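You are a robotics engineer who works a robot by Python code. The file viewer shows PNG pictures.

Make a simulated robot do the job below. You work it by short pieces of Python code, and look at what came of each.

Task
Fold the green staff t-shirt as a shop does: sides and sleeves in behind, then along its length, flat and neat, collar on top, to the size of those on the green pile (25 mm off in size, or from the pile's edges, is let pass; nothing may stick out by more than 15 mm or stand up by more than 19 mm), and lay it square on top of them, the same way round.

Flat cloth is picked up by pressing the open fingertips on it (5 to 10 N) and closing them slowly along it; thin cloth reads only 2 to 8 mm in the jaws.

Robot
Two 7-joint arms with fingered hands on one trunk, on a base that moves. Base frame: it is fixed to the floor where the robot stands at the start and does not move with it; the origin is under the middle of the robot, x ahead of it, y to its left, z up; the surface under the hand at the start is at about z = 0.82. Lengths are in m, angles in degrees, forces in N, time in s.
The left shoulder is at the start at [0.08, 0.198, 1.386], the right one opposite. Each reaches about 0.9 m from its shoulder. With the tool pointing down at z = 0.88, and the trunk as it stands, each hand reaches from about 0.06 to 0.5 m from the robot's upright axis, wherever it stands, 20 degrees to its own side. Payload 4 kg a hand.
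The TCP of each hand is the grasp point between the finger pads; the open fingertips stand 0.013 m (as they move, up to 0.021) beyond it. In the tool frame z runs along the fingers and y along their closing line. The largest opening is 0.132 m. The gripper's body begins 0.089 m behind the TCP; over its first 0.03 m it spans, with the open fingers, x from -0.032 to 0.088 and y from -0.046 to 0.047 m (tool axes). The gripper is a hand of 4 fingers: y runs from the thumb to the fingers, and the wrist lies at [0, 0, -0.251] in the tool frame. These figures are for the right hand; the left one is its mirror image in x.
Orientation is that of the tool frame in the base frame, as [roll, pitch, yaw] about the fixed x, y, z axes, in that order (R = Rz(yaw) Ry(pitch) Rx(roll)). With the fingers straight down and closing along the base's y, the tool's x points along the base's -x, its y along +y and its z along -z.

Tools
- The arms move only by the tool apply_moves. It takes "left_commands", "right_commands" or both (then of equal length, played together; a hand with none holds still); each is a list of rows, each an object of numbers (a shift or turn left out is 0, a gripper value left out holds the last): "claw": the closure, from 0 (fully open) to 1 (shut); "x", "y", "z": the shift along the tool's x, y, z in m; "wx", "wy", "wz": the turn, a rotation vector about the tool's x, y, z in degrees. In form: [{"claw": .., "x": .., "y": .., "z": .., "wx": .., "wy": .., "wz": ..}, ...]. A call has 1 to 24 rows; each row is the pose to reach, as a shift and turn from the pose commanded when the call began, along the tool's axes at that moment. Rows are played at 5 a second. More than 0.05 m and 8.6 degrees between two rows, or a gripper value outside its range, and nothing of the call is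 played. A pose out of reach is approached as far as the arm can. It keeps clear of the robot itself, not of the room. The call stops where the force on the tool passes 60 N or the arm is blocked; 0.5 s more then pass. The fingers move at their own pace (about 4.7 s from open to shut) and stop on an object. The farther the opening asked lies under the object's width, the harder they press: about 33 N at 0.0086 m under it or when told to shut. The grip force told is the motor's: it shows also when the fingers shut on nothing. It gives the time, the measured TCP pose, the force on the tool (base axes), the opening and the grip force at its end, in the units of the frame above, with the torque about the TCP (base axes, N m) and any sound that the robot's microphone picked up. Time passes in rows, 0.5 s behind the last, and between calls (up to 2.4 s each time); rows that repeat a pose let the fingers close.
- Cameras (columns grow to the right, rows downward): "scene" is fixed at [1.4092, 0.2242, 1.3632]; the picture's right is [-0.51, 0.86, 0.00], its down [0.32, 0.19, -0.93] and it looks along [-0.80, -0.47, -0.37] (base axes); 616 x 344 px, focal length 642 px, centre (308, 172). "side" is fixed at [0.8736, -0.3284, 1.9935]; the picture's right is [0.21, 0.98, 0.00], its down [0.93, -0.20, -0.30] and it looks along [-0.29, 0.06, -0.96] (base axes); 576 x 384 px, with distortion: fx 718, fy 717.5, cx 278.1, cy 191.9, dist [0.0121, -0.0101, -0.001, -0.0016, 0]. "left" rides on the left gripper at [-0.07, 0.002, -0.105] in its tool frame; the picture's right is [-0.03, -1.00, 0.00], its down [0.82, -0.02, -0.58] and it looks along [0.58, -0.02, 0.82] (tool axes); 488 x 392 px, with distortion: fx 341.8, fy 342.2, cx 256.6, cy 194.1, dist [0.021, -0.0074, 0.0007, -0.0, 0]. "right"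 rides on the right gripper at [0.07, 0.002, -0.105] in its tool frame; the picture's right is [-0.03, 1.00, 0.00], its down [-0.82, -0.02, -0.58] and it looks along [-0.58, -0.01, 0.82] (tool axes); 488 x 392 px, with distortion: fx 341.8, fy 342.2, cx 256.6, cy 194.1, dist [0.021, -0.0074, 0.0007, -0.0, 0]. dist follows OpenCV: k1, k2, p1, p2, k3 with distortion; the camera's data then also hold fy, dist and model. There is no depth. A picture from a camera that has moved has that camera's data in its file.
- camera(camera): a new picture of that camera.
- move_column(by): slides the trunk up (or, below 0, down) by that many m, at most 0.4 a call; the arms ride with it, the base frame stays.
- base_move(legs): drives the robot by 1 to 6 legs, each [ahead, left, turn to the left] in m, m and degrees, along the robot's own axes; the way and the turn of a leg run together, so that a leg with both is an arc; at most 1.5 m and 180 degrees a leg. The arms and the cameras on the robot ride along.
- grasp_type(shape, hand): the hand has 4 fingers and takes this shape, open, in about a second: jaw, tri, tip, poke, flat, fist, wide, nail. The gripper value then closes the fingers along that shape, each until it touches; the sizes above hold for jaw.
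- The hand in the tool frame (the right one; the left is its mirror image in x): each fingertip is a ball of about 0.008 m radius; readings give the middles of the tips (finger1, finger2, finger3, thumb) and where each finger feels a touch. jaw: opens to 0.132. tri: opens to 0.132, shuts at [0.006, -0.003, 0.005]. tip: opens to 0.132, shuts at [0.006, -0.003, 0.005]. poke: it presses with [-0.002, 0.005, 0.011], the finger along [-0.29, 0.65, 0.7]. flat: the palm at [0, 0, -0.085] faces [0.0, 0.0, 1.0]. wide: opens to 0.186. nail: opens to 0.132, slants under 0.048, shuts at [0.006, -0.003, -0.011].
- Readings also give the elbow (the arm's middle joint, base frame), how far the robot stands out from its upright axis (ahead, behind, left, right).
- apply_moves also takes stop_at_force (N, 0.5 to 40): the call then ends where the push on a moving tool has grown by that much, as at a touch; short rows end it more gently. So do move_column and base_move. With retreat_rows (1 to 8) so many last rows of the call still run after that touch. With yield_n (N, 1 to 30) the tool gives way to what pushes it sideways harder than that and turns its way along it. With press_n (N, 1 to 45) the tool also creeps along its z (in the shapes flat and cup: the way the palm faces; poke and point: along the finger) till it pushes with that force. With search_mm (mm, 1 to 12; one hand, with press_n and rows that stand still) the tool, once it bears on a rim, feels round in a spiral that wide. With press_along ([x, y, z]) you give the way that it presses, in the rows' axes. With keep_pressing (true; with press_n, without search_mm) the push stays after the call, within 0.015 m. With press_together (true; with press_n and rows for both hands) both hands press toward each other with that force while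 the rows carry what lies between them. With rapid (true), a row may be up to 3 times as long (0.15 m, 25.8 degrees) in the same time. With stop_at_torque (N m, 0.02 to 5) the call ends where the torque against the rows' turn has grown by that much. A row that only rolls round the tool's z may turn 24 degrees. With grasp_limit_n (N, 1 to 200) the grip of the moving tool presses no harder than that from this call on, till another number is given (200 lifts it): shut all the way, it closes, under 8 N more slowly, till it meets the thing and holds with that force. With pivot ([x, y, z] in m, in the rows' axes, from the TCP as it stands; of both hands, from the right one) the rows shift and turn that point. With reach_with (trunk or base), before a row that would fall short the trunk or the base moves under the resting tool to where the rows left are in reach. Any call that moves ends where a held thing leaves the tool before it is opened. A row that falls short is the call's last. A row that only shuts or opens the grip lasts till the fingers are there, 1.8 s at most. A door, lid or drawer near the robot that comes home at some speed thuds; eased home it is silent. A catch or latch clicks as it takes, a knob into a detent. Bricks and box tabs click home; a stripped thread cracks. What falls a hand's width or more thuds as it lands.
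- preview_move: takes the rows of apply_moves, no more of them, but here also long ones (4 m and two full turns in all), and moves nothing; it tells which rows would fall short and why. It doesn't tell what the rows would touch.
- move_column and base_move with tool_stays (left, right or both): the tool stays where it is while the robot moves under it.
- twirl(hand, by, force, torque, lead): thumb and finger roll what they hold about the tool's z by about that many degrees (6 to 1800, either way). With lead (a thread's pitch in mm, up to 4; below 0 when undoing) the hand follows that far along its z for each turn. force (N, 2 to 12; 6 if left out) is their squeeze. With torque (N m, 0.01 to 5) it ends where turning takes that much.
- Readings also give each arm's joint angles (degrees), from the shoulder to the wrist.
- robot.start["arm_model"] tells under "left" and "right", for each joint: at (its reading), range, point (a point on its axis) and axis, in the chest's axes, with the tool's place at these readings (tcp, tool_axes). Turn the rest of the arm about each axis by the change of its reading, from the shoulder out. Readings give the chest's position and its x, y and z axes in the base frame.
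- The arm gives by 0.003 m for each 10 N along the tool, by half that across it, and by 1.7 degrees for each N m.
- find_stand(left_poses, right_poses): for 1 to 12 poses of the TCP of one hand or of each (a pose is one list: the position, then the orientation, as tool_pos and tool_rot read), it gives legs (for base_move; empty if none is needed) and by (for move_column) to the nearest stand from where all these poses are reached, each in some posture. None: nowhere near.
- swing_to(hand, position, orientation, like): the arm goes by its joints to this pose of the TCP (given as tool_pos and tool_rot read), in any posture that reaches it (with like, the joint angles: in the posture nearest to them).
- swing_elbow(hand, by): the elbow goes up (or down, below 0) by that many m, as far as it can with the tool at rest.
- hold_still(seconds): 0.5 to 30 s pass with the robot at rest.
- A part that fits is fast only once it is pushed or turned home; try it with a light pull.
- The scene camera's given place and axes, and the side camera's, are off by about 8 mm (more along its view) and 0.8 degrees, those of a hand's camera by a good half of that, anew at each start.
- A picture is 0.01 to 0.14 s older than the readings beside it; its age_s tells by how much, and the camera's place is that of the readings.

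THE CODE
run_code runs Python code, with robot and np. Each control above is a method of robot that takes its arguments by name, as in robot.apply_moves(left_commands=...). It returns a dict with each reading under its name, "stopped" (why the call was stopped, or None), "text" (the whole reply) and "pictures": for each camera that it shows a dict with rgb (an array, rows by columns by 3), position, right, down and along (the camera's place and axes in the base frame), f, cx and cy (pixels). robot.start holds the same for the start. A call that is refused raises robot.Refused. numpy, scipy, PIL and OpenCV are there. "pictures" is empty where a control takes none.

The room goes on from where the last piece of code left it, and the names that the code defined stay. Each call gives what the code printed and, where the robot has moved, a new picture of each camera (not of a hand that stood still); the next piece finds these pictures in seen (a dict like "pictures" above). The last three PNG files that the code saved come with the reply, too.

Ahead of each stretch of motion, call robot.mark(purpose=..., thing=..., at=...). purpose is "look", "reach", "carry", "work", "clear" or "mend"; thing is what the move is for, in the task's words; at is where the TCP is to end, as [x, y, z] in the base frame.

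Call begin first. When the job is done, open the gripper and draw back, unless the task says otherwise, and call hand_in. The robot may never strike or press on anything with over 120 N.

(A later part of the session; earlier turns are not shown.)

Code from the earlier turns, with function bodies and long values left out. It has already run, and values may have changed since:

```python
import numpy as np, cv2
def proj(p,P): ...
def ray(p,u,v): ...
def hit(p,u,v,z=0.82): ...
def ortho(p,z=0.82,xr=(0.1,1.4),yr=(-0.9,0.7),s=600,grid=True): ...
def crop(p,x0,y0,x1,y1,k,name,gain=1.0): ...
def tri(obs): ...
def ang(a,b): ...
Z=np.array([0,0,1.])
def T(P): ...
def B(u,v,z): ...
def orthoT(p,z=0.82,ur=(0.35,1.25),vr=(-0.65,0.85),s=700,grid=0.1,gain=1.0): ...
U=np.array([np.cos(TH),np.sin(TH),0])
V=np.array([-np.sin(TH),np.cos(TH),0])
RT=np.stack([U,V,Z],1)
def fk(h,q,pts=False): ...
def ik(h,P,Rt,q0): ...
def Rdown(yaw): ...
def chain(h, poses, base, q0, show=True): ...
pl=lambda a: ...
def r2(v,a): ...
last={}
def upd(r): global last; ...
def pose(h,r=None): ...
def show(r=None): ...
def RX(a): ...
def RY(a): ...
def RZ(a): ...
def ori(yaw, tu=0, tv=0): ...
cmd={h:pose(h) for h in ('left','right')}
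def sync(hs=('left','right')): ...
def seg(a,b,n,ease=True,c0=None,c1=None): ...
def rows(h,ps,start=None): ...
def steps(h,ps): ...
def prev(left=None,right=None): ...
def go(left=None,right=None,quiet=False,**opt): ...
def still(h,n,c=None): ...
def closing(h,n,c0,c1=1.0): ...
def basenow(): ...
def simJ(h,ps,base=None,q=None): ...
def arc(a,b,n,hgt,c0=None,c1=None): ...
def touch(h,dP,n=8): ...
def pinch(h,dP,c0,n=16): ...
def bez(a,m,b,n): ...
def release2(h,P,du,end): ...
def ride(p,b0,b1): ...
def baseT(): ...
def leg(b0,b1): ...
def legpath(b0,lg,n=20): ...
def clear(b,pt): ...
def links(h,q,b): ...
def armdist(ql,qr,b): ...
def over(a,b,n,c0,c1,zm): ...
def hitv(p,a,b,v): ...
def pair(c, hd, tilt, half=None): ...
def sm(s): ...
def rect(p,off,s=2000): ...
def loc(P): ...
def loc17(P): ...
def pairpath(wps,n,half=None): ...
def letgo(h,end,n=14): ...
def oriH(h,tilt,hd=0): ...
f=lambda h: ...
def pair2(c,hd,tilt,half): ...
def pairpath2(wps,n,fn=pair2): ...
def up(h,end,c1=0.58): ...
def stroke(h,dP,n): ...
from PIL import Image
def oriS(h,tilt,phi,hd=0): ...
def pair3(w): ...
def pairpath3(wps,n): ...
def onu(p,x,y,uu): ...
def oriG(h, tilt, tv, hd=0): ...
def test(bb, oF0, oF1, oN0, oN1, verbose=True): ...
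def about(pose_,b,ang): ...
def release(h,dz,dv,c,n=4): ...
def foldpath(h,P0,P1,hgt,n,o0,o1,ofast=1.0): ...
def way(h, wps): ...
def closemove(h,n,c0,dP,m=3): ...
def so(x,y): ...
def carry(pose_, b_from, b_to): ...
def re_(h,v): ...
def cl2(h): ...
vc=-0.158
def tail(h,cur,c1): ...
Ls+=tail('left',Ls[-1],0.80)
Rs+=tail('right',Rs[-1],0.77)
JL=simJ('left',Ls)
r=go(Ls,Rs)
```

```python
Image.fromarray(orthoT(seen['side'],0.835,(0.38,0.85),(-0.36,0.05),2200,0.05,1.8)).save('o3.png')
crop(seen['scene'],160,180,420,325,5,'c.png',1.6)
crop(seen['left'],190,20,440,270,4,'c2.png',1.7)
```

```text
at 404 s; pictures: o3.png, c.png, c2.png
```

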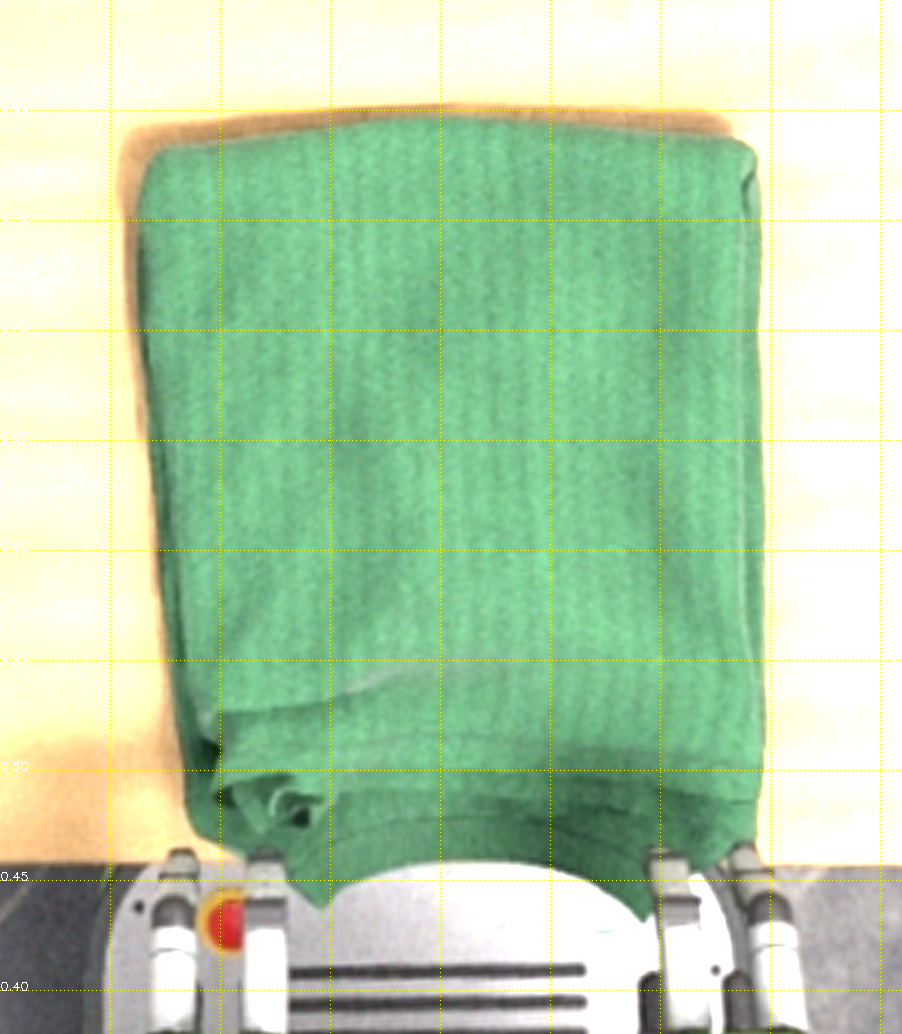

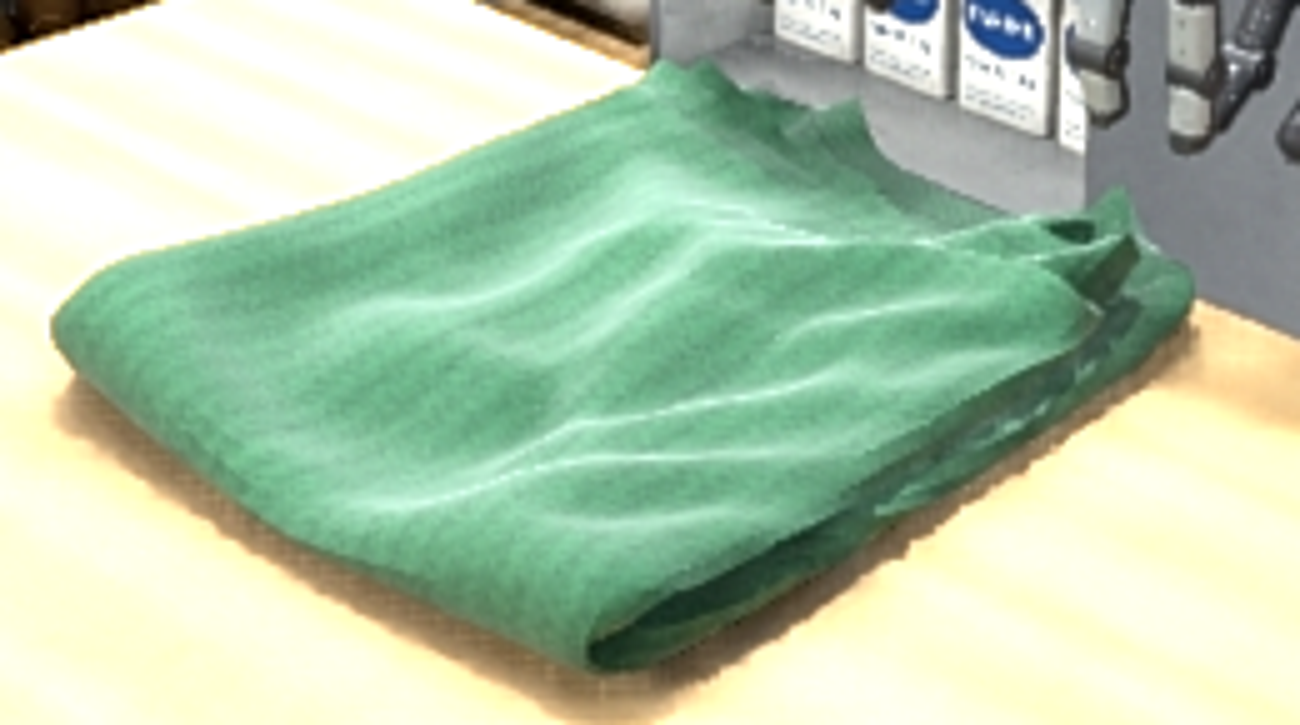

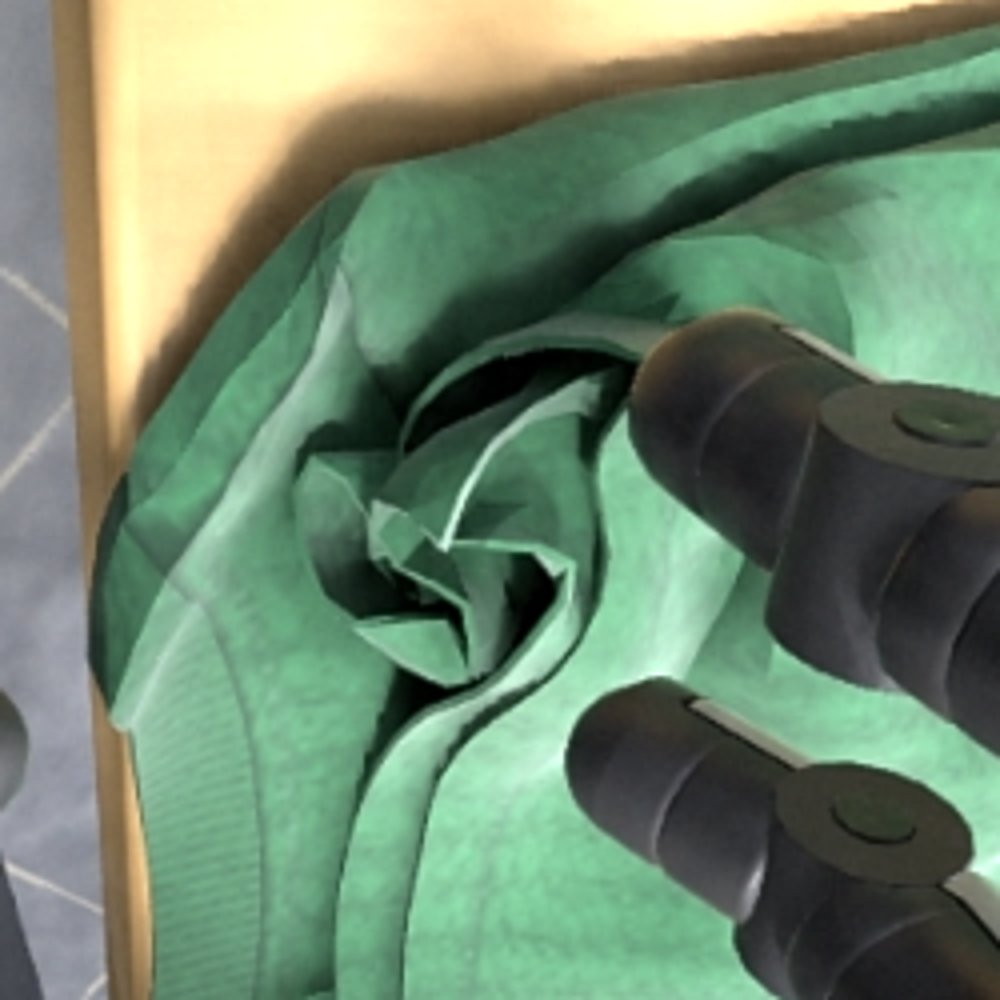

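```python
def epi(src,pts,dst,box,k,name,zs=np.arange(0.82,0.885,0.01),gain=1.7):
    x0,y0,x1,y1=box
    a=np.clip(dst['rgb'][y0:y1,x0:x1].astype(float)*gain,0,255).astype(np.uint8)
    a=np.ascontiguousarray(cv2.resize(a,None,fx=k,fy=k,interpolation=cv2.INTER_CUBIC))
    cols=[(255,0,0),(255,255,0),(0,255,255),(255,0,255),(255,255,255),(255,128,0)]
    for i,(x,y) in enumerate(pts):
        for j,z in enumerate(zs):
            q=proj(dst,hit(src,x,y,z));c=(int((q[0]-x0+0.5)*k),int((q[1]-y0+0.5)*k))
            cv2.circle(a,c,3 if j else 5,cols[i%6],-1)
    Image.fromarray(a).save(name)
pts=[(301.75,156.75),(333.25,160.75),(267.5,134.25),(219,200)]
epi(seen['left'],pts,seen['right'],(160,250,310,392),7,'a.png')
epi(seen['left'],pts,seen['scene'],(340,200,415,260),14,'b.png')
for p in pts: print([np.round(T(hit(seen['left'],*p,z)),3) for z in (0.83,0.85)])
```

```text
[array([ 0.5  , -0.088,  0.83 ]), array([ 0.489, -0.076,  0.85 ])]
[array([ 0.524, -0.095,  0.83 ]), array([ 0.51 , -0.082,  0.85 ])]
[array([ 0.477, -0.07 ,  0.83 ]), array([ 0.468, -0.06 ,  0.85 ])]
[array([ 0.447, -0.109,  0.83 ]), array([ 0.442, -0.094,  0.85 ])]
at 404 s; pictures: a.png, b.png
```

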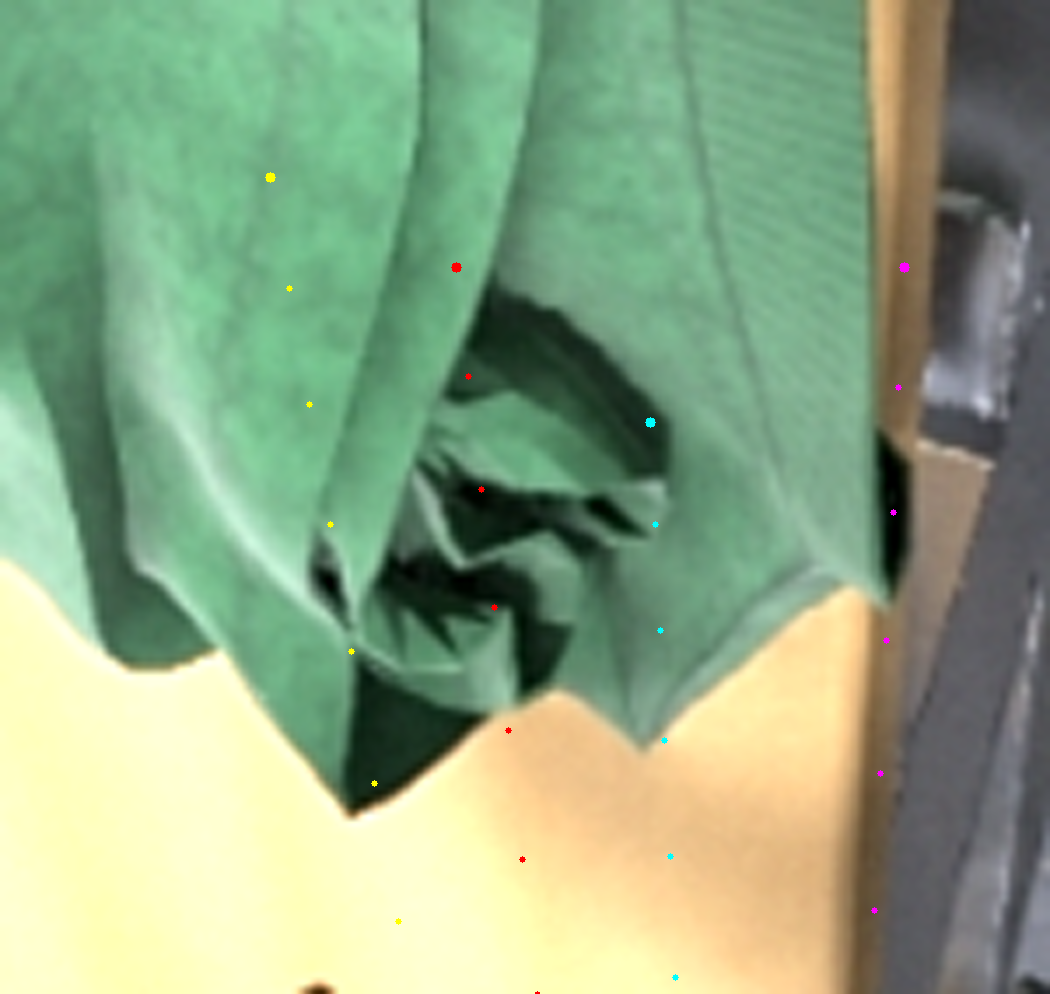

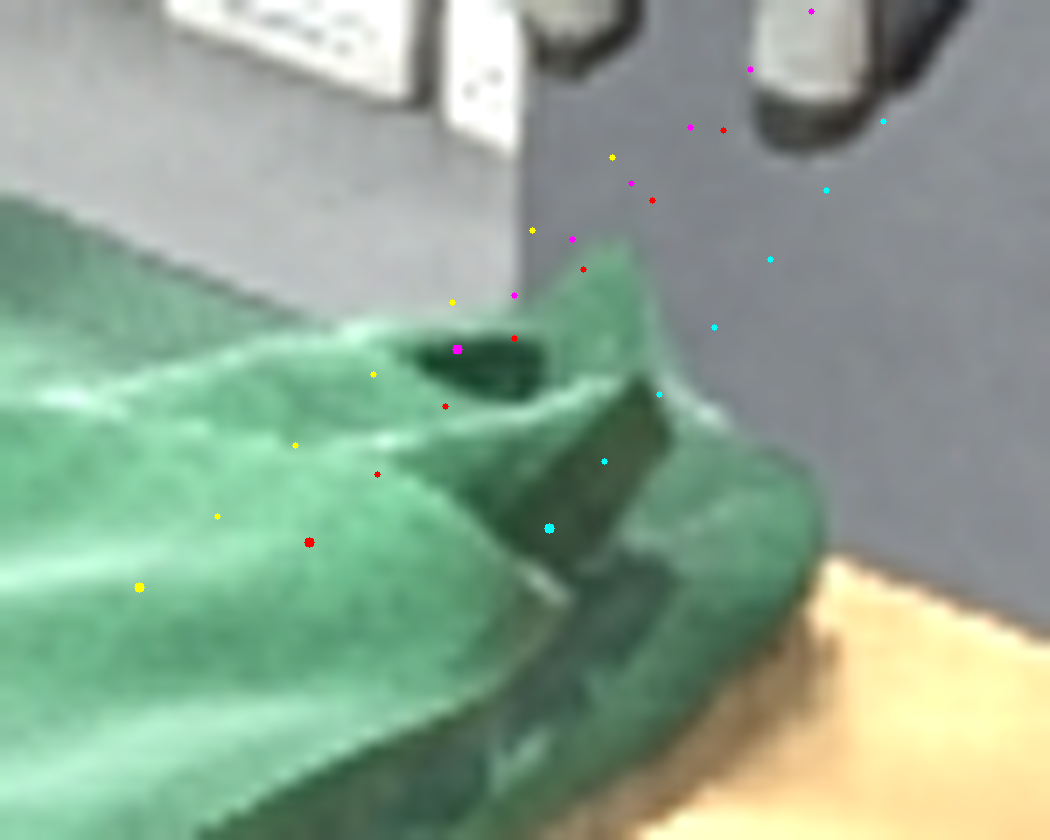

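```python
from scipy import ndimage as ndi
def green(p):
    a=p['rgb'].astype(float);return (a[...,1]>1.18*a[...,0])&(a[...,1]>1.1*a[...,2])&(a[...,1]>25)
def sweep(pics,ur,vr,zs,s=1000,win=9,hp=6):
    us=np.arange(ur[1],ur[0],-1/s);vs=np.arange(vr[1],vr[0],-1/s);Vv,Uu=np.meshgrid(vs,us)
    G=[np.log(p['rgb'][...,1].astype(np.float32)+p['rgb'][...,0]*0.5+p['rgb'][...,2]*0.5+8).astype(np.float32) for p in pics];M=[ndi.binary_erosion(green(p),iterations=2).astype(np.float32) for p in pics]
    sc=[]
    for z in zs:
        P=Uu[...,None]*U+Vv[...,None]*V+z*Z;I=[];W=[]
        for p,g,m in zip(pics,G,M):
            uv=proj(p,P).astype(np.float32);w=cv2.remap(m,uv[...,0],uv[...,1],cv2.INTER_LINEAR)>0.9;w=w.astype(np.float32)
            a=cv2.remap(g,uv[...,0],uv[...,1],cv2.INTER_LINEAR)
            f=lambda sg:cv2.GaussianBlur(a*w,(0,0),sg)/(cv2.GaussianBlur(w,(0,0),sg)+1e-4)
            I.append(np.clip(f(1.2)-f(hp),-0.06,0.06)*w);W.append(w)
        num=0;den=0
        for i in range(len(pics)):
            for j in range(i):
                w=W[i]*W[j];bl=lambda x:cv2.GaussianBlur(x*w,(0,0),win);cov=bl(np.ones_like(w))
                num=num+np.where(cov>0.4,bl(I[i]*I[j])/np.sqrt(bl(I[i]**2)*bl(I[j]**2)+1e-12),0)*cov;den=den+np.where(cov>0.4,cov,0)
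        sc.append(num/(den+0.15))
    sc=np.array(sc);return us,vs,np.array(zs)[sc.argmax(0)],sc.max(0)
def showh(us,vs,H,C,z0,z1,name,thr=0.35,k=2):
    a=cv2.applyColorMap(np.clip((H-z0)/(z1-z0)*255,0,255).astype(np.uint8),cv2.COLORMAP_JET)[...,::-1].copy();a[C<thr]=0
    a=np.ascontiguousarray(cv2.resize(a,None,fx=k,fy=k,interpolation=cv2.INTER_NEAREST));s=1/abs(us[1]-us[0])
    for i in range(10,len(us),25):
        for j in range(10,len(vs),25):
            if C[i,j]>thr: cv2.putText(a,str(int(round((H[i,j]-z0)*1000))),(j*k-8,i*k+4),0,0.42,(255,255,255) if H[i,j]<z0+0.25*(z1-z0) or H[i,j]>z0+0.8*(z1-z0) else (0,0,0),1)
    Image.fromarray(a).save(name)
us,vs,H,C=sweep([seen['left'],seen['right']],(0.42,0.82),(-0.32,0.0),np.arange(0.82,0.88,0.001))
showh(us,vs,H,C,0.82,0.88,'h.png')
```

```text
at 404 s; pictures: h.png
```

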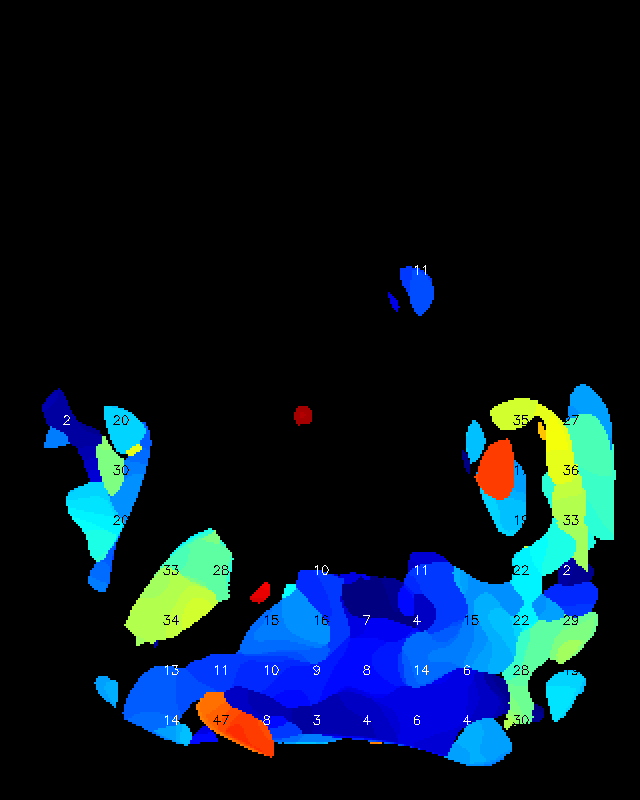

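```python
crop(seen['left'],150,0,280,392,3,'a.png',1.5);crop(seen['right'],240,0,370,392,3,'b.png',1.5)
A=np.hstack([np.array(Image.open('a.png')),np.array(Image.open('b.png'))]);Image.fromarray(A).save('c.png')
print(last['left_fingertips'],last['left_gripper_width'])
b=basenow()
for bu in (0.038,-0.08,-0.14):
  for tl in (60,70,78):
    bb=(bu,b[1],0,b[3])
    L2,_=pairpath([[0.445,-0.165,0.895,0,20],[0.46,-0.165,0.85,0,tl*0.8],[0.505,-0.165,0.795,0,tl]],8,0.105)
    L3,_=pairpath([[0.505,-0.165,0.795,0,tl],[0.435,-0.165,0.795,0,tl],[0.44,-0.165,0.83,0,tl]],4,0.105)
    J=simJ('left',L2+L3,bb);print(bu,tl,np.round(J[7],0),np.round(J[-2],0),np.round(links('left',J[-2,:7],bb)[1:3],2).tolist())
```

```text
[[-0.0176, 0.0333, 0.0048], [0.0177, 0.0339, 0.0048], [0.018, -0.0336, 0.0051], [-0.0175, -0.0344, 0.0051]] 0.0518
0.038 60 [-29. -32.  16.  97. 122.  40.  48.   0.] [-43. -41.  14. 106. 108.  52.  60.   0.] [[0.04, 0.11, 1.19], [0.0, 0.14, 1.02]]
0.038 70 [-32. -28.   8.  95.  94.  36.  78.   0.] [-49. -37.   7. 102.  87.  54.  82.   0.] [[0.05, 0.11, 1.18], [0.02, 0.15, 1.02]]
0.038 78 [-34. -24.   3.  90.  69.  39. 101.   0.] [-53. -33.   3.  96.  71.  60.  95.   0.] [[0.06, 0.11, 1.17], [0.03, 0.15, 1.01]]
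-0.08 60 [-18. -14.  18.  81. 138.  34.  30.   0.] [-24. -26.  18.  92. 131.  39.  37.   0.] [[-0.07, 0.07, 1.16], [-0.06, 0.06, 0.99]]
-0.08 70 [-19. -10.   6.  81. 109.  23.  64.   0.] [-25. -21.   6.  93. 104.  30.  68.   0.] [[-0.06, 0.06, 1.16], [-0.06, 0.07, 0.99]]
-0.08 78 [-20.  -4.  -3.  79.  69.  24. 104.   0.] [-27. -16.  -2.  90.  73.  30.  98.   0.] [[-0.04, 0.06, 1.15], [-0.06, 0.07, 0.98]]
-0.14 60 [-15.  -3.  15.  71. 142.  32.  27.   0.] [-19. -16.  17.  84. 138.  36.  29.   0.] [[-0.11, 0.05, 1.15], [-0.07, 0.04, 0.99]]
-0.14 70 [-16.   2.   3.  72. 112.  20.  63.   0.] [-20. -11.   5.  86. 112.  25.  60.   0.] [[-0.09, 0.05, 1.15], [-0.08, 0.04, 0.98]]
-0.14 78 [-17.   7.  -7.  70.  63.  20. 111.   0.] [-21.  -6.  -4.  84.  74.  24.  99.   0.] [[-0.08, 0.04, 1.15], [-0.07, 0.04, 0.98]]
at 404 s; pictures: a.png, b.png, c.png
```

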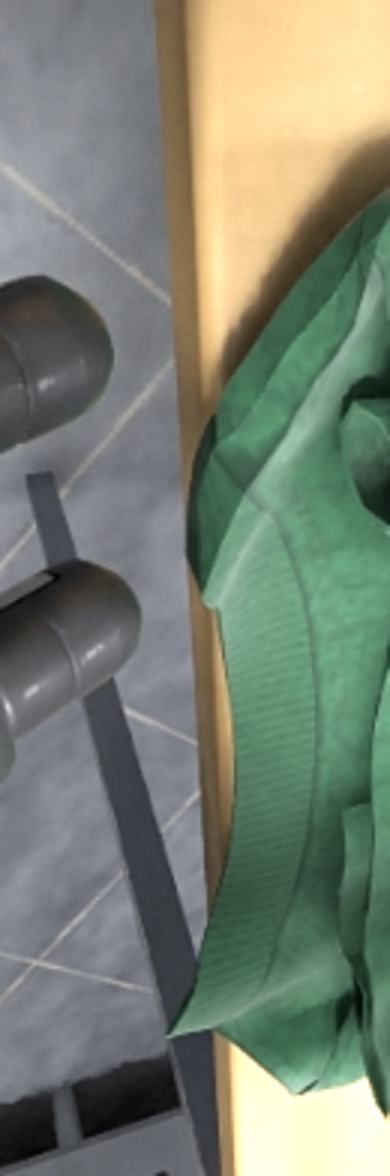

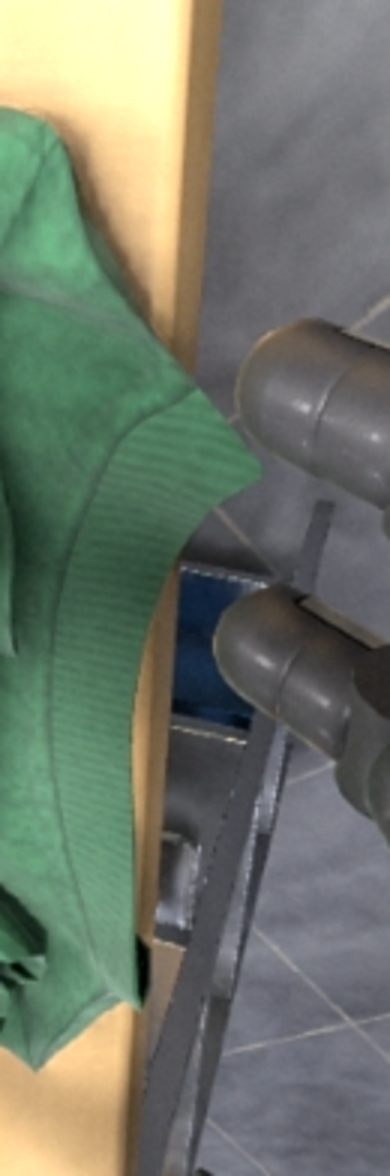

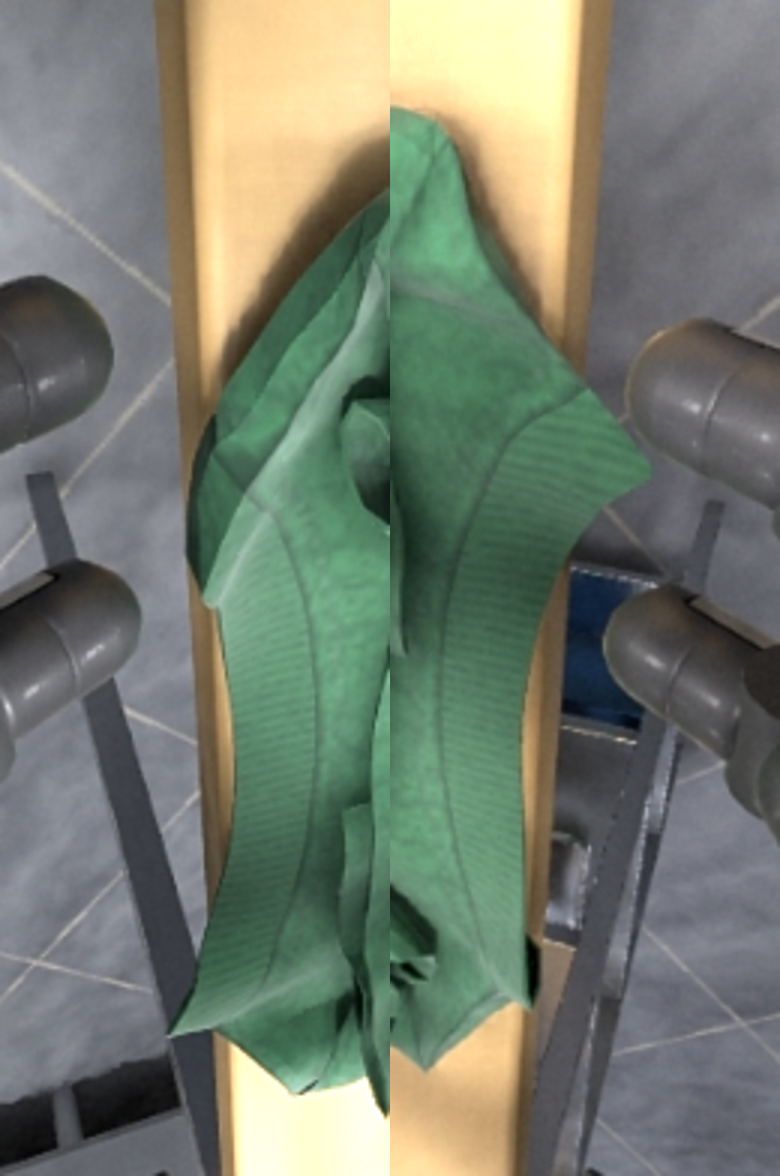

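```python
for h,(a,c) in dict(left=((213.3,33.3),(203.3,33.3)),right=((302.7,33.3),(311.7,33.3))).items():
    e=T(hit(seen[h],*a,0.82));print(h,np.round(e,4),onu(seen[h],*c,e[0]),np.round(T(seen[h]['position']),3))
A=orthoT(seen['left'],0.835,(0.40,0.62),(-0.32,0.0),3000,0.05,1.5);Bq=orthoT(seen['right'],0.835,(0.40,0.62),(-0.32,0.0),3000,0.05,1.5)
Image.fromarray(np.vstack([A,Bq])).save('o2.png')
```

```text
left [ 0.45  -0.018  0.82 ] [ 0.45  -0.022  0.798] [0.408 0.014 0.994]
right [ 0.448 -0.299  0.82 ] [ 0.448 -0.296  0.8  ] [ 0.407 -0.331  0.992]
at 404 s; pictures: o2.png
```

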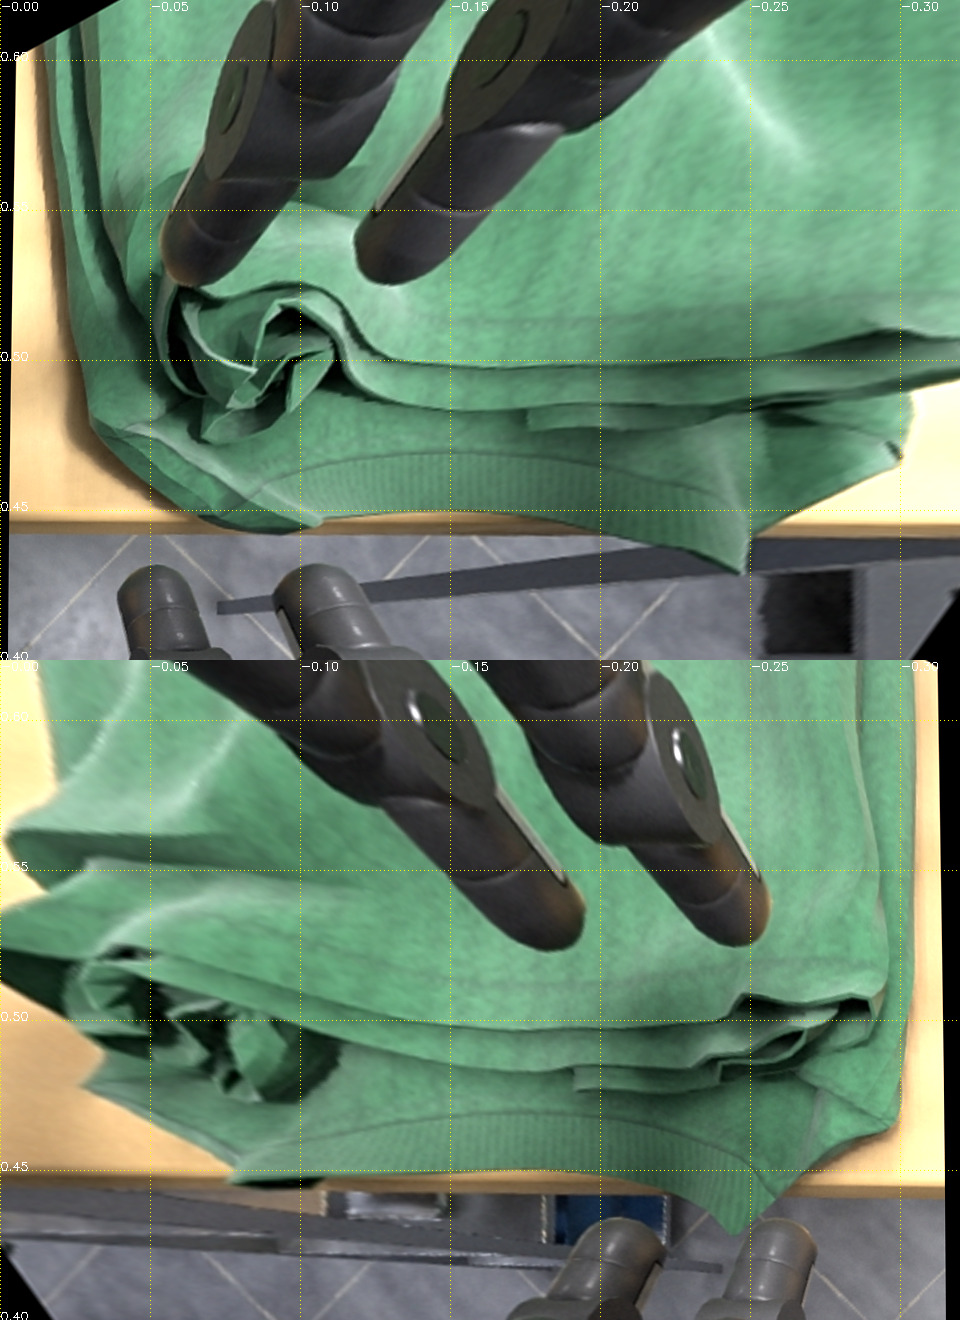

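```python
def tcp_from_upper(uu,zz,w,tilt):
    t=np.radians(tilt);zt=np.array([np.sin(t),-np.cos(t)]);up=np.array([np.cos(t),np.sin(t)])
    return np.array([uu,zz])-(w/2+0.008)*up-0.005*zt
TL=76;vc=-0.163;HF=0.093
t0=tcp_from_upper(0.44,0.882,0.11,TL);print(t0)
Ls,Rs=pairpath([[0.4457,-0.158,0.895,0,20],[0.415,-0.161,0.865,0,46],[t0[0],vc,t0[1],0,TL]],14)
def withhalf(Ls,Rs,h0,h1):
    n=len(Ls);a=[];c=[]
    for i,(l,r_) in enumerate(zip(Ls,Rs)):
        m=(l[0]+r_[0])/2;d=(l[0]-r_[0]);d/=np.linalg.norm(d);hh=h0+(h1-h0)*(i+1)/n
        a.append((m+d*hh,l[1],l[2]));c.append((m-d*hh,r_[1],r_[2]))
    return a,c
def withclaw(ps,c0,c1,frac=1.0):
    n=len(ps);return [(p[0],p[1],c0+(c1-c0)*min(1,(i+1)/(n*frac))) for i,p in enumerate(ps)]
Ls,Rs=withhalf(Ls,Rs,0.103,HF);Ls=withclaw(Ls,0.6,0.167,0.85);Rs=withclaw(Rs,0.6,0.167,0.85)
for p in Ls[::2]:
    w=0.132*(1-p[2]);print([np.round((p[0]+p[1]@[0,s*(w/2+0.008),0.005])[[0,2]],3).tolist() for s in (-1,1)])
JL=simJ('left',Ls);JR=simJ('right',Rs);print(np.round(JL[1::3],0),min(armdist(a[:7],c[:7],basenow()) for a,c in zip(JL,JR)))
prev(Ls,Rs)
```

```text
[0.42  0.822]
[[0.478, 0.902], [0.41, 0.875]]
[[0.47, 0.902], [0.397, 0.862]]
[[0.46, 0.9], [0.386, 0.844]]
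[[0.453, 0.898], [0.384, 0.823]]
[[0.45, 0.894], [0.389, 0.8]]
[[0.445, 0.89], [0.397, 0.778]]
[[0.441, 0.885], [0.406, 0.764]]
[[-23. -42.  48. 107. 135. 111. -15.   0.]
 [-32. -48.  37. 116. 135.  88.   7.   0.]
 [-45. -49.  24. 116. 120.  67.  38.   0.]
 [-55. -43.  14. 108.  94.  63.  70.   0.]
 [-60. -38.   9.  99.  76.  67.  86.   0.]] 0.1860001692548703
left max step [0.008 5.204]
right max step [0.008 5.204]
every row is in reach
left fingertips at the last pose, as now bent (base frame): [[0.391, -0.154, 0.787], [0.382, -0.189, 0.787], [0.398, -0.193, 0.853], [0.407, -0.159, 0.853]]
right fingertips at the last pose, as now bent (base frame): [[0.337, -0.369, 0.787], [0.346, -0.335, 0.787], [0.362, -0.339, 0.853], [0.353, -0.374, 0.853]]
at 404 s; pictures: scene, side
```

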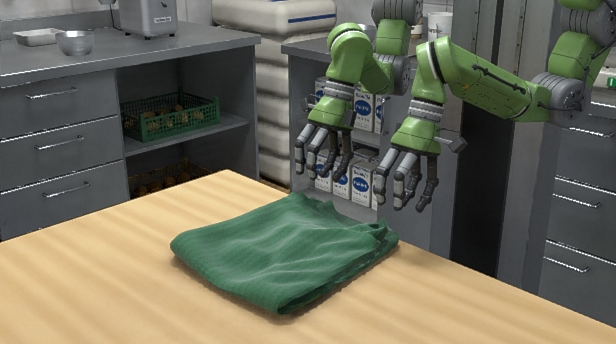

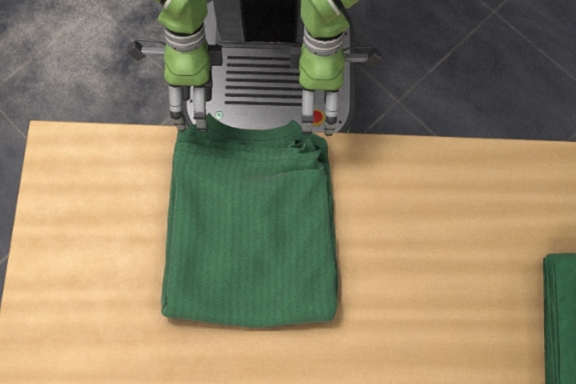

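```python
t0=tcp_from_upper(0.462,0.882,0.11,TL)
Ls,Rs=pairpath([[0.4457,-0.158,0.895,0,20],[0.425,-0.161,0.865,0,46],[t0[0],vc,t0[1],0,TL]],14)
Ls,Rs=withhalf(Ls,Rs,0.103,HF);Ls=withclaw(Ls,0.6,0.167,0.85);Rs=withclaw(Rs,0.6,0.167,0.85)
robot.mark(purpose='reach',thing='folded green staff t-shirt, collar end',at=B(0.505,vc,0.785).tolist())
r=go(Ls,Rs)
```

```text
t 407.5 stopped None
base [ 0.038 -0.164] 0.2 chest z 1.3158
left [0.4428, -0.0696, 0.8216] z [ 0.969  0.003 -0.245] x [ 0.003 -1.    -0.002] F [-0.784  1.037  1.6  ] w 0.1085 g 0.0 q [-51.7, -35.3, 7.4, 99.6, 77.9, 58.0, 86.5]
right [0.442, -0.2561, 0.8212] z [ 0.971  0.003 -0.239] x [ 0.003 -1.    -0.   ] F [1.059 1.099 0.6  ] w 0.1091 g 0.1 q [-51.6, -32.7, 1.7, 102.5, 77.1, 58.2, 87.1]
at 408 s; pictures: scene, right, left, side
```

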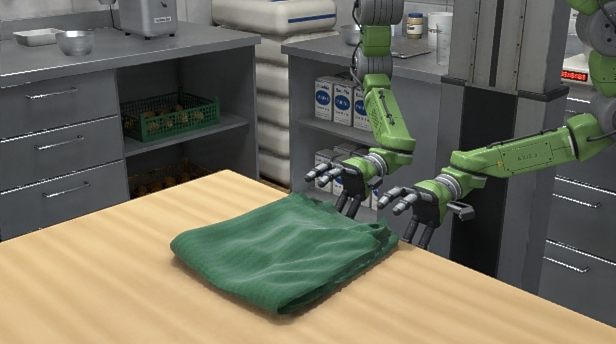

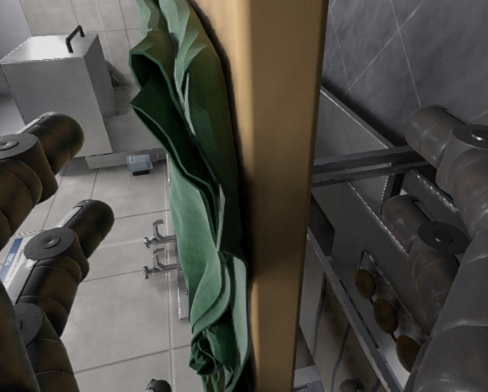

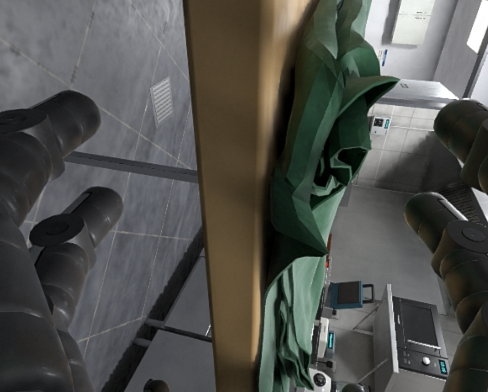

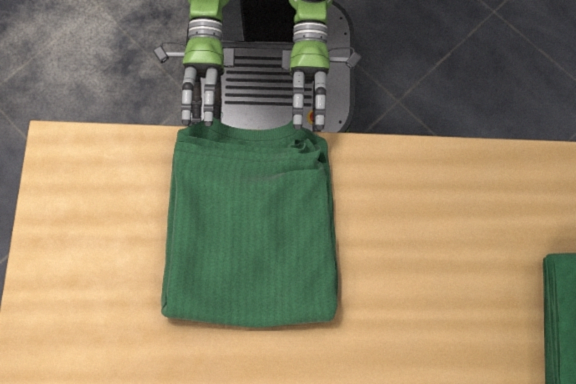

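```python
def plane_u(p,uu,vr,zr,s=3000,gain=1.6):
    vs=np.arange(vr[1],vr[0],-1/s);zs=np.arange(zr[1],zr[0],-1/s);Vv,Zz=np.meshgrid(vs,zs);P=uu*U+Vv[...,None]*V+Zz[...,None]*Z
    uv=proj(p,P).astype(np.float32);im=np.clip(cv2.remap(p['rgb'],uv[...,0],uv[...,1],cv2.INTER_CUBIC)*gain,0,255).astype(np.uint8)
    for z in np.arange(np.ceil(zr[0]*100)/100,zr[1],0.01):
        r_=int(round((zr[1]-z)*s));im[r_:r_+1,::6]=(255,255,0);cv2.putText(im,f'{z:.2f}',(0,r_),0,0.4,(255,255,255),1)
    for y in np.arange(np.ceil(vr[0]*20)/20,vr[1],0.05):
        c=int(round((vr[1]-y)*s));im[::6,c:c+1]=(255,255,0);cv2.putText(im,f'{y:.2f}',(c,10),0,0.4,(255,255,255),1)
    return im
Image.fromarray(np.vstack([plane_u(seen[h],0.50,(-0.33,0.01),(0.77,0.90)) for h in ('left','right')])).save('p.png')
for h,xy in (('left',(188,50)),('right',(322,50))): print(onu(seen[h],*xy,0.448))
```

```text
[ 0.448 -0.027  0.798]
[ 0.448 -0.299  0.797]
at 408 s; pictures: p.png
```

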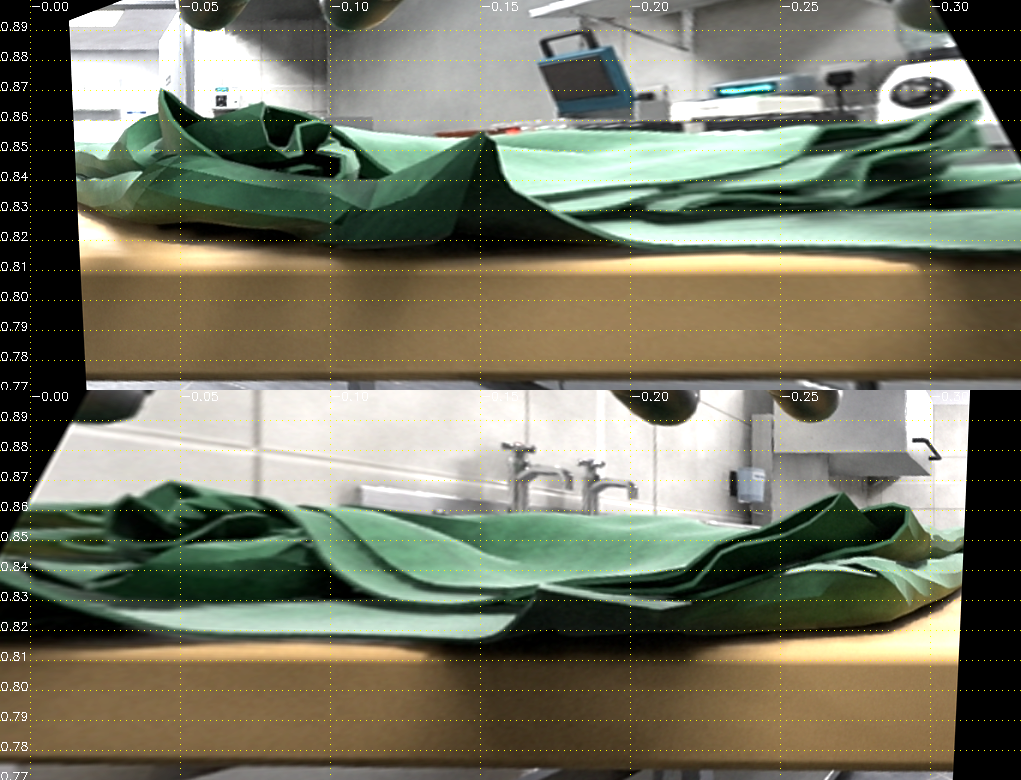

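```python
def pr(uu,zz,w,tilt=None,half=None,c=None):
    tilt=tilt or TL;t=tcp_from_upper(uu,zz,w,tilt);l,r_=pair([t[0],vc,t[1]],0,tilt,half or HF);return (l[0],l[1],c),(r_[0],r_[1],c)
wp=[(0.478,0.882),(0.497,0.882),(0.515,0.881),(0.528,0.876),(0.534,0.867),(0.535,0.857),(0.535,0.851)]
Ls,Rs=zip(*[pr(a,c,0.109) for a,c in wp])
r=go(list(Ls),list(Rs),quiet=True);print(r['stopped'],r['left_contact_force'],r['right_contact_force'])
down=(cmd['left'][1].T@np.array([0,0,-1.0])).tolist();print(down)
r=go(touch('left',np.array([0,0,-0.008]),9),touch('right',np.array([0,0,-0.008]),9),press_n=6,press_along=down)
for h in ('left','right'):
    P,R=pose(h);print(h,[np.round(P+R@np.array(t),3).tolist() for t in last[h+'_fingertips']])
```

```text
None [1.2, 0.1, 1.1] [1.0, 1.7, 0.8]
[2.1544893120139996e-16, 0.9702957262759965, 0.24192189559966776]
left synced, off 0.0034 0.3
right synced, off 0.0064 0.2
t 412.3 stopped None
base [ 0.038 -0.164] 0.2 chest z 1.3158
left [0.5162, -0.0701, 0.7804] z [ 0.969  0.003 -0.245] x [ 0.003 -1.    -0.002] F [1.106 1.318 3.8  ] w 0.1091 g 0.1 q [-34.1, -21.7, 3.8, 86.1, 72.6, 38.6, 98.3]
right [0.5159, -0.2553, 0.7773] z [ 0.97   0.003 -0.242] x [ 0.003 -1.    -0.002] F [1.284 0.228 6.1  ] w 0.1102 g 0.0 q [-33.5, -19.5, -1.1, 88.2, 71.3, 38.1, 99.9]
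left [[0.505, -0.052, 0.718], [0.506, -0.088, 0.719], [0.537, -0.088, 0.841], [0.537, -0.052, 0.841]]
right [[0.505, -0.273, 0.715], [0.506, -0.237, 0.715], [0.536, -0.238, 0.839], [0.536, -0.274, 0.837]]
at 412 s; pictures: scene, right, left, side
```

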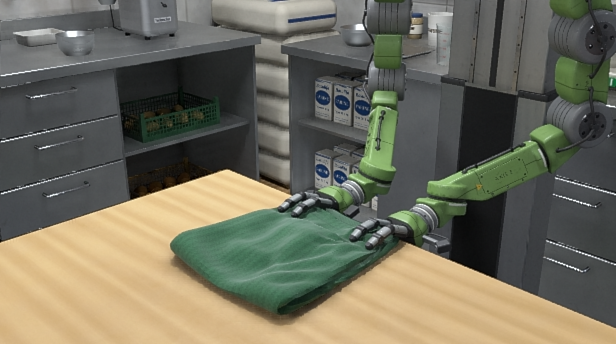

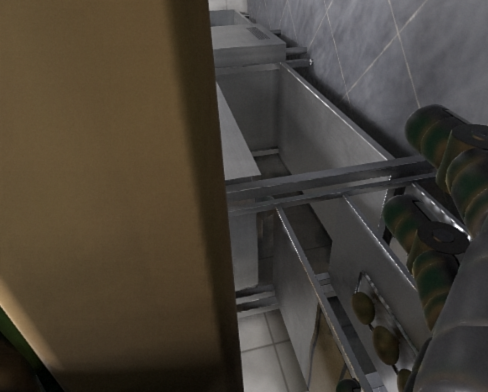

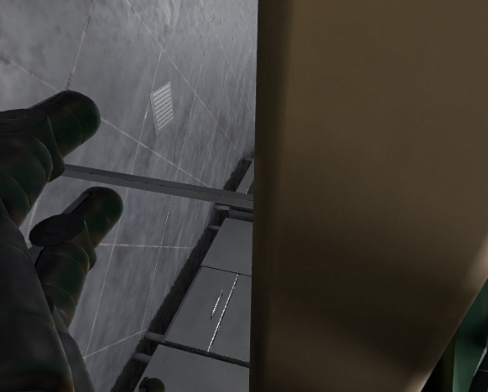

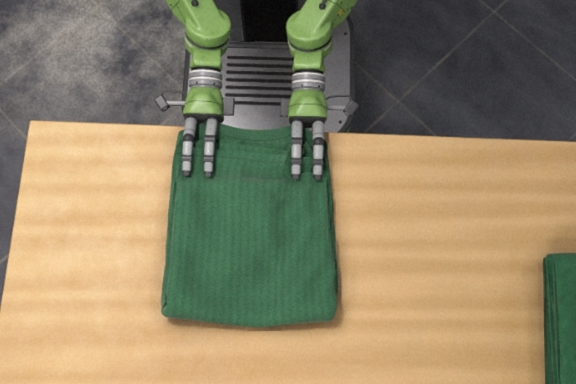

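```python
robot.mark(purpose='reach',thing='folded green staff t-shirt, collar end slid over the table edge',at=B(0.443,vc,0.78).tolist())
r=go(still('left',2)+stroke('left',[-0.073,0,0],14)+[(cmd['left'][0]+[-0.073,0,0],cmd['left'][1],None)],
     still('right',2)+stroke('right',[-0.073,0,0],14)+[(cmd['right'][0]+[-0.073,0,0],cmd['right'][1],None)],press_n=6,press_along=down)
for h in ('left','right'):
    P,R=pose(h);print(h,[np.round(P+R@np.array(t),3).tolist() for t in last[h+'_fingertips']])
```

```text
left synced, off 0.0044 0.2
right synced, off 0.0027 0.4
t 416.2 stopped None
base [ 0.038 -0.164] 0.2 chest z 1.3158
left [0.4443, -0.0706, 0.7761] z [ 0.97   0.002 -0.244] x [ 0.003 -1.     0.002] F [3.917 1.629 5.9  ] w 0.1094 g 0.1 q [-51.4, -29.0, 2.9, 90.3, 71.3, 57.6, 96.7]
right [0.4443, -0.2544, 0.7752] z [ 0.972  0.004 -0.235] x [ 0.004 -1.     0.   ] F [5.245 2.488 5.6  ] w 0.1099 g 0.0 q [-51.2, -26.7, -1.9, 92.4, 70.2, 57.8, 97.5]
left [[0.434, -0.053, 0.714], [0.434, -0.089, 0.714], [0.465, -0.089, 0.837], [0.465, -0.053, 0.836]]
right [[0.434, -0.272, 0.713], [0.434, -0.236, 0.713], [0.464, -0.236, 0.835], [0.465, -0.274, 0.835]]
at 417 s; pictures: scene, right, left, side
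```

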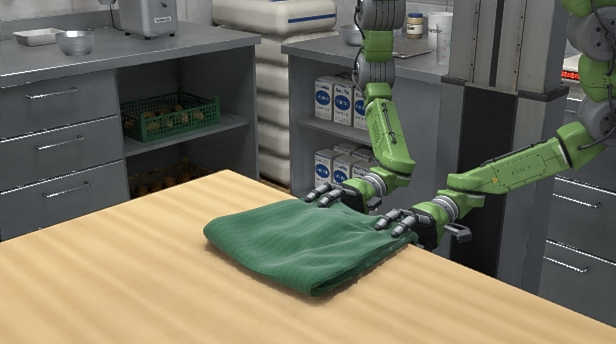

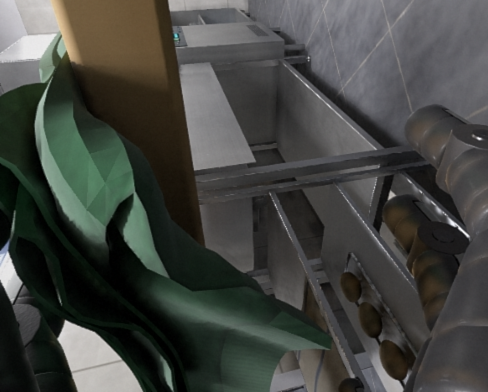

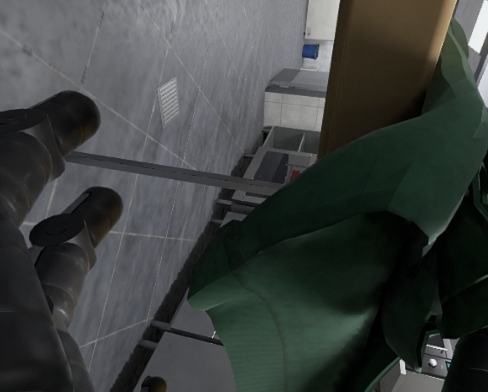

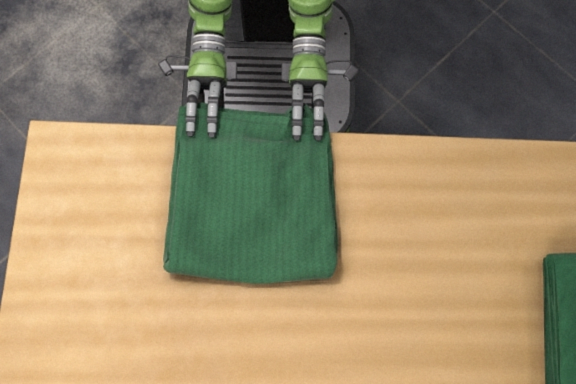

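```python
def onv(p,x,y,vv):
    o=T(p['position']);dd=RT.T@ray(p,x,y);return np.round(o+dd*(vv-o[1])/dd[1],3)
print([onv(seen['left'],190,297,v) for v in (-0.085,-0.095,-0.105)],[onv(seen['left'],228,222,v) for v in (-0.07,-0.085)])
print([onv(seen['right'],332,343,v) for v in (-0.245,-0.235,-0.225)])
Image.fromarray(np.hstack([np.rot90(seen['left']['rgb'],1),np.rot90(seen['right']['rgb'],-1)])).resize((1176,732),Image.BICUBIC).point(lambda x:min(255,int(x*1.7))).save('a.png')
```

```text
[array([ 0.401, -0.085,  0.769]), array([ 0.408, -0.095,  0.765]), array([ 0.415, -0.105,  0.761])] [array([ 0.419, -0.07 ,  0.775]), array([ 0.436, -0.085,  0.769])]
[array([ 0.383, -0.245,  0.771]), array([ 0.389, -0.235,  0.767]), array([ 0.394, -0.225,  0.764])]
at 417 s; pictures: a.png
```

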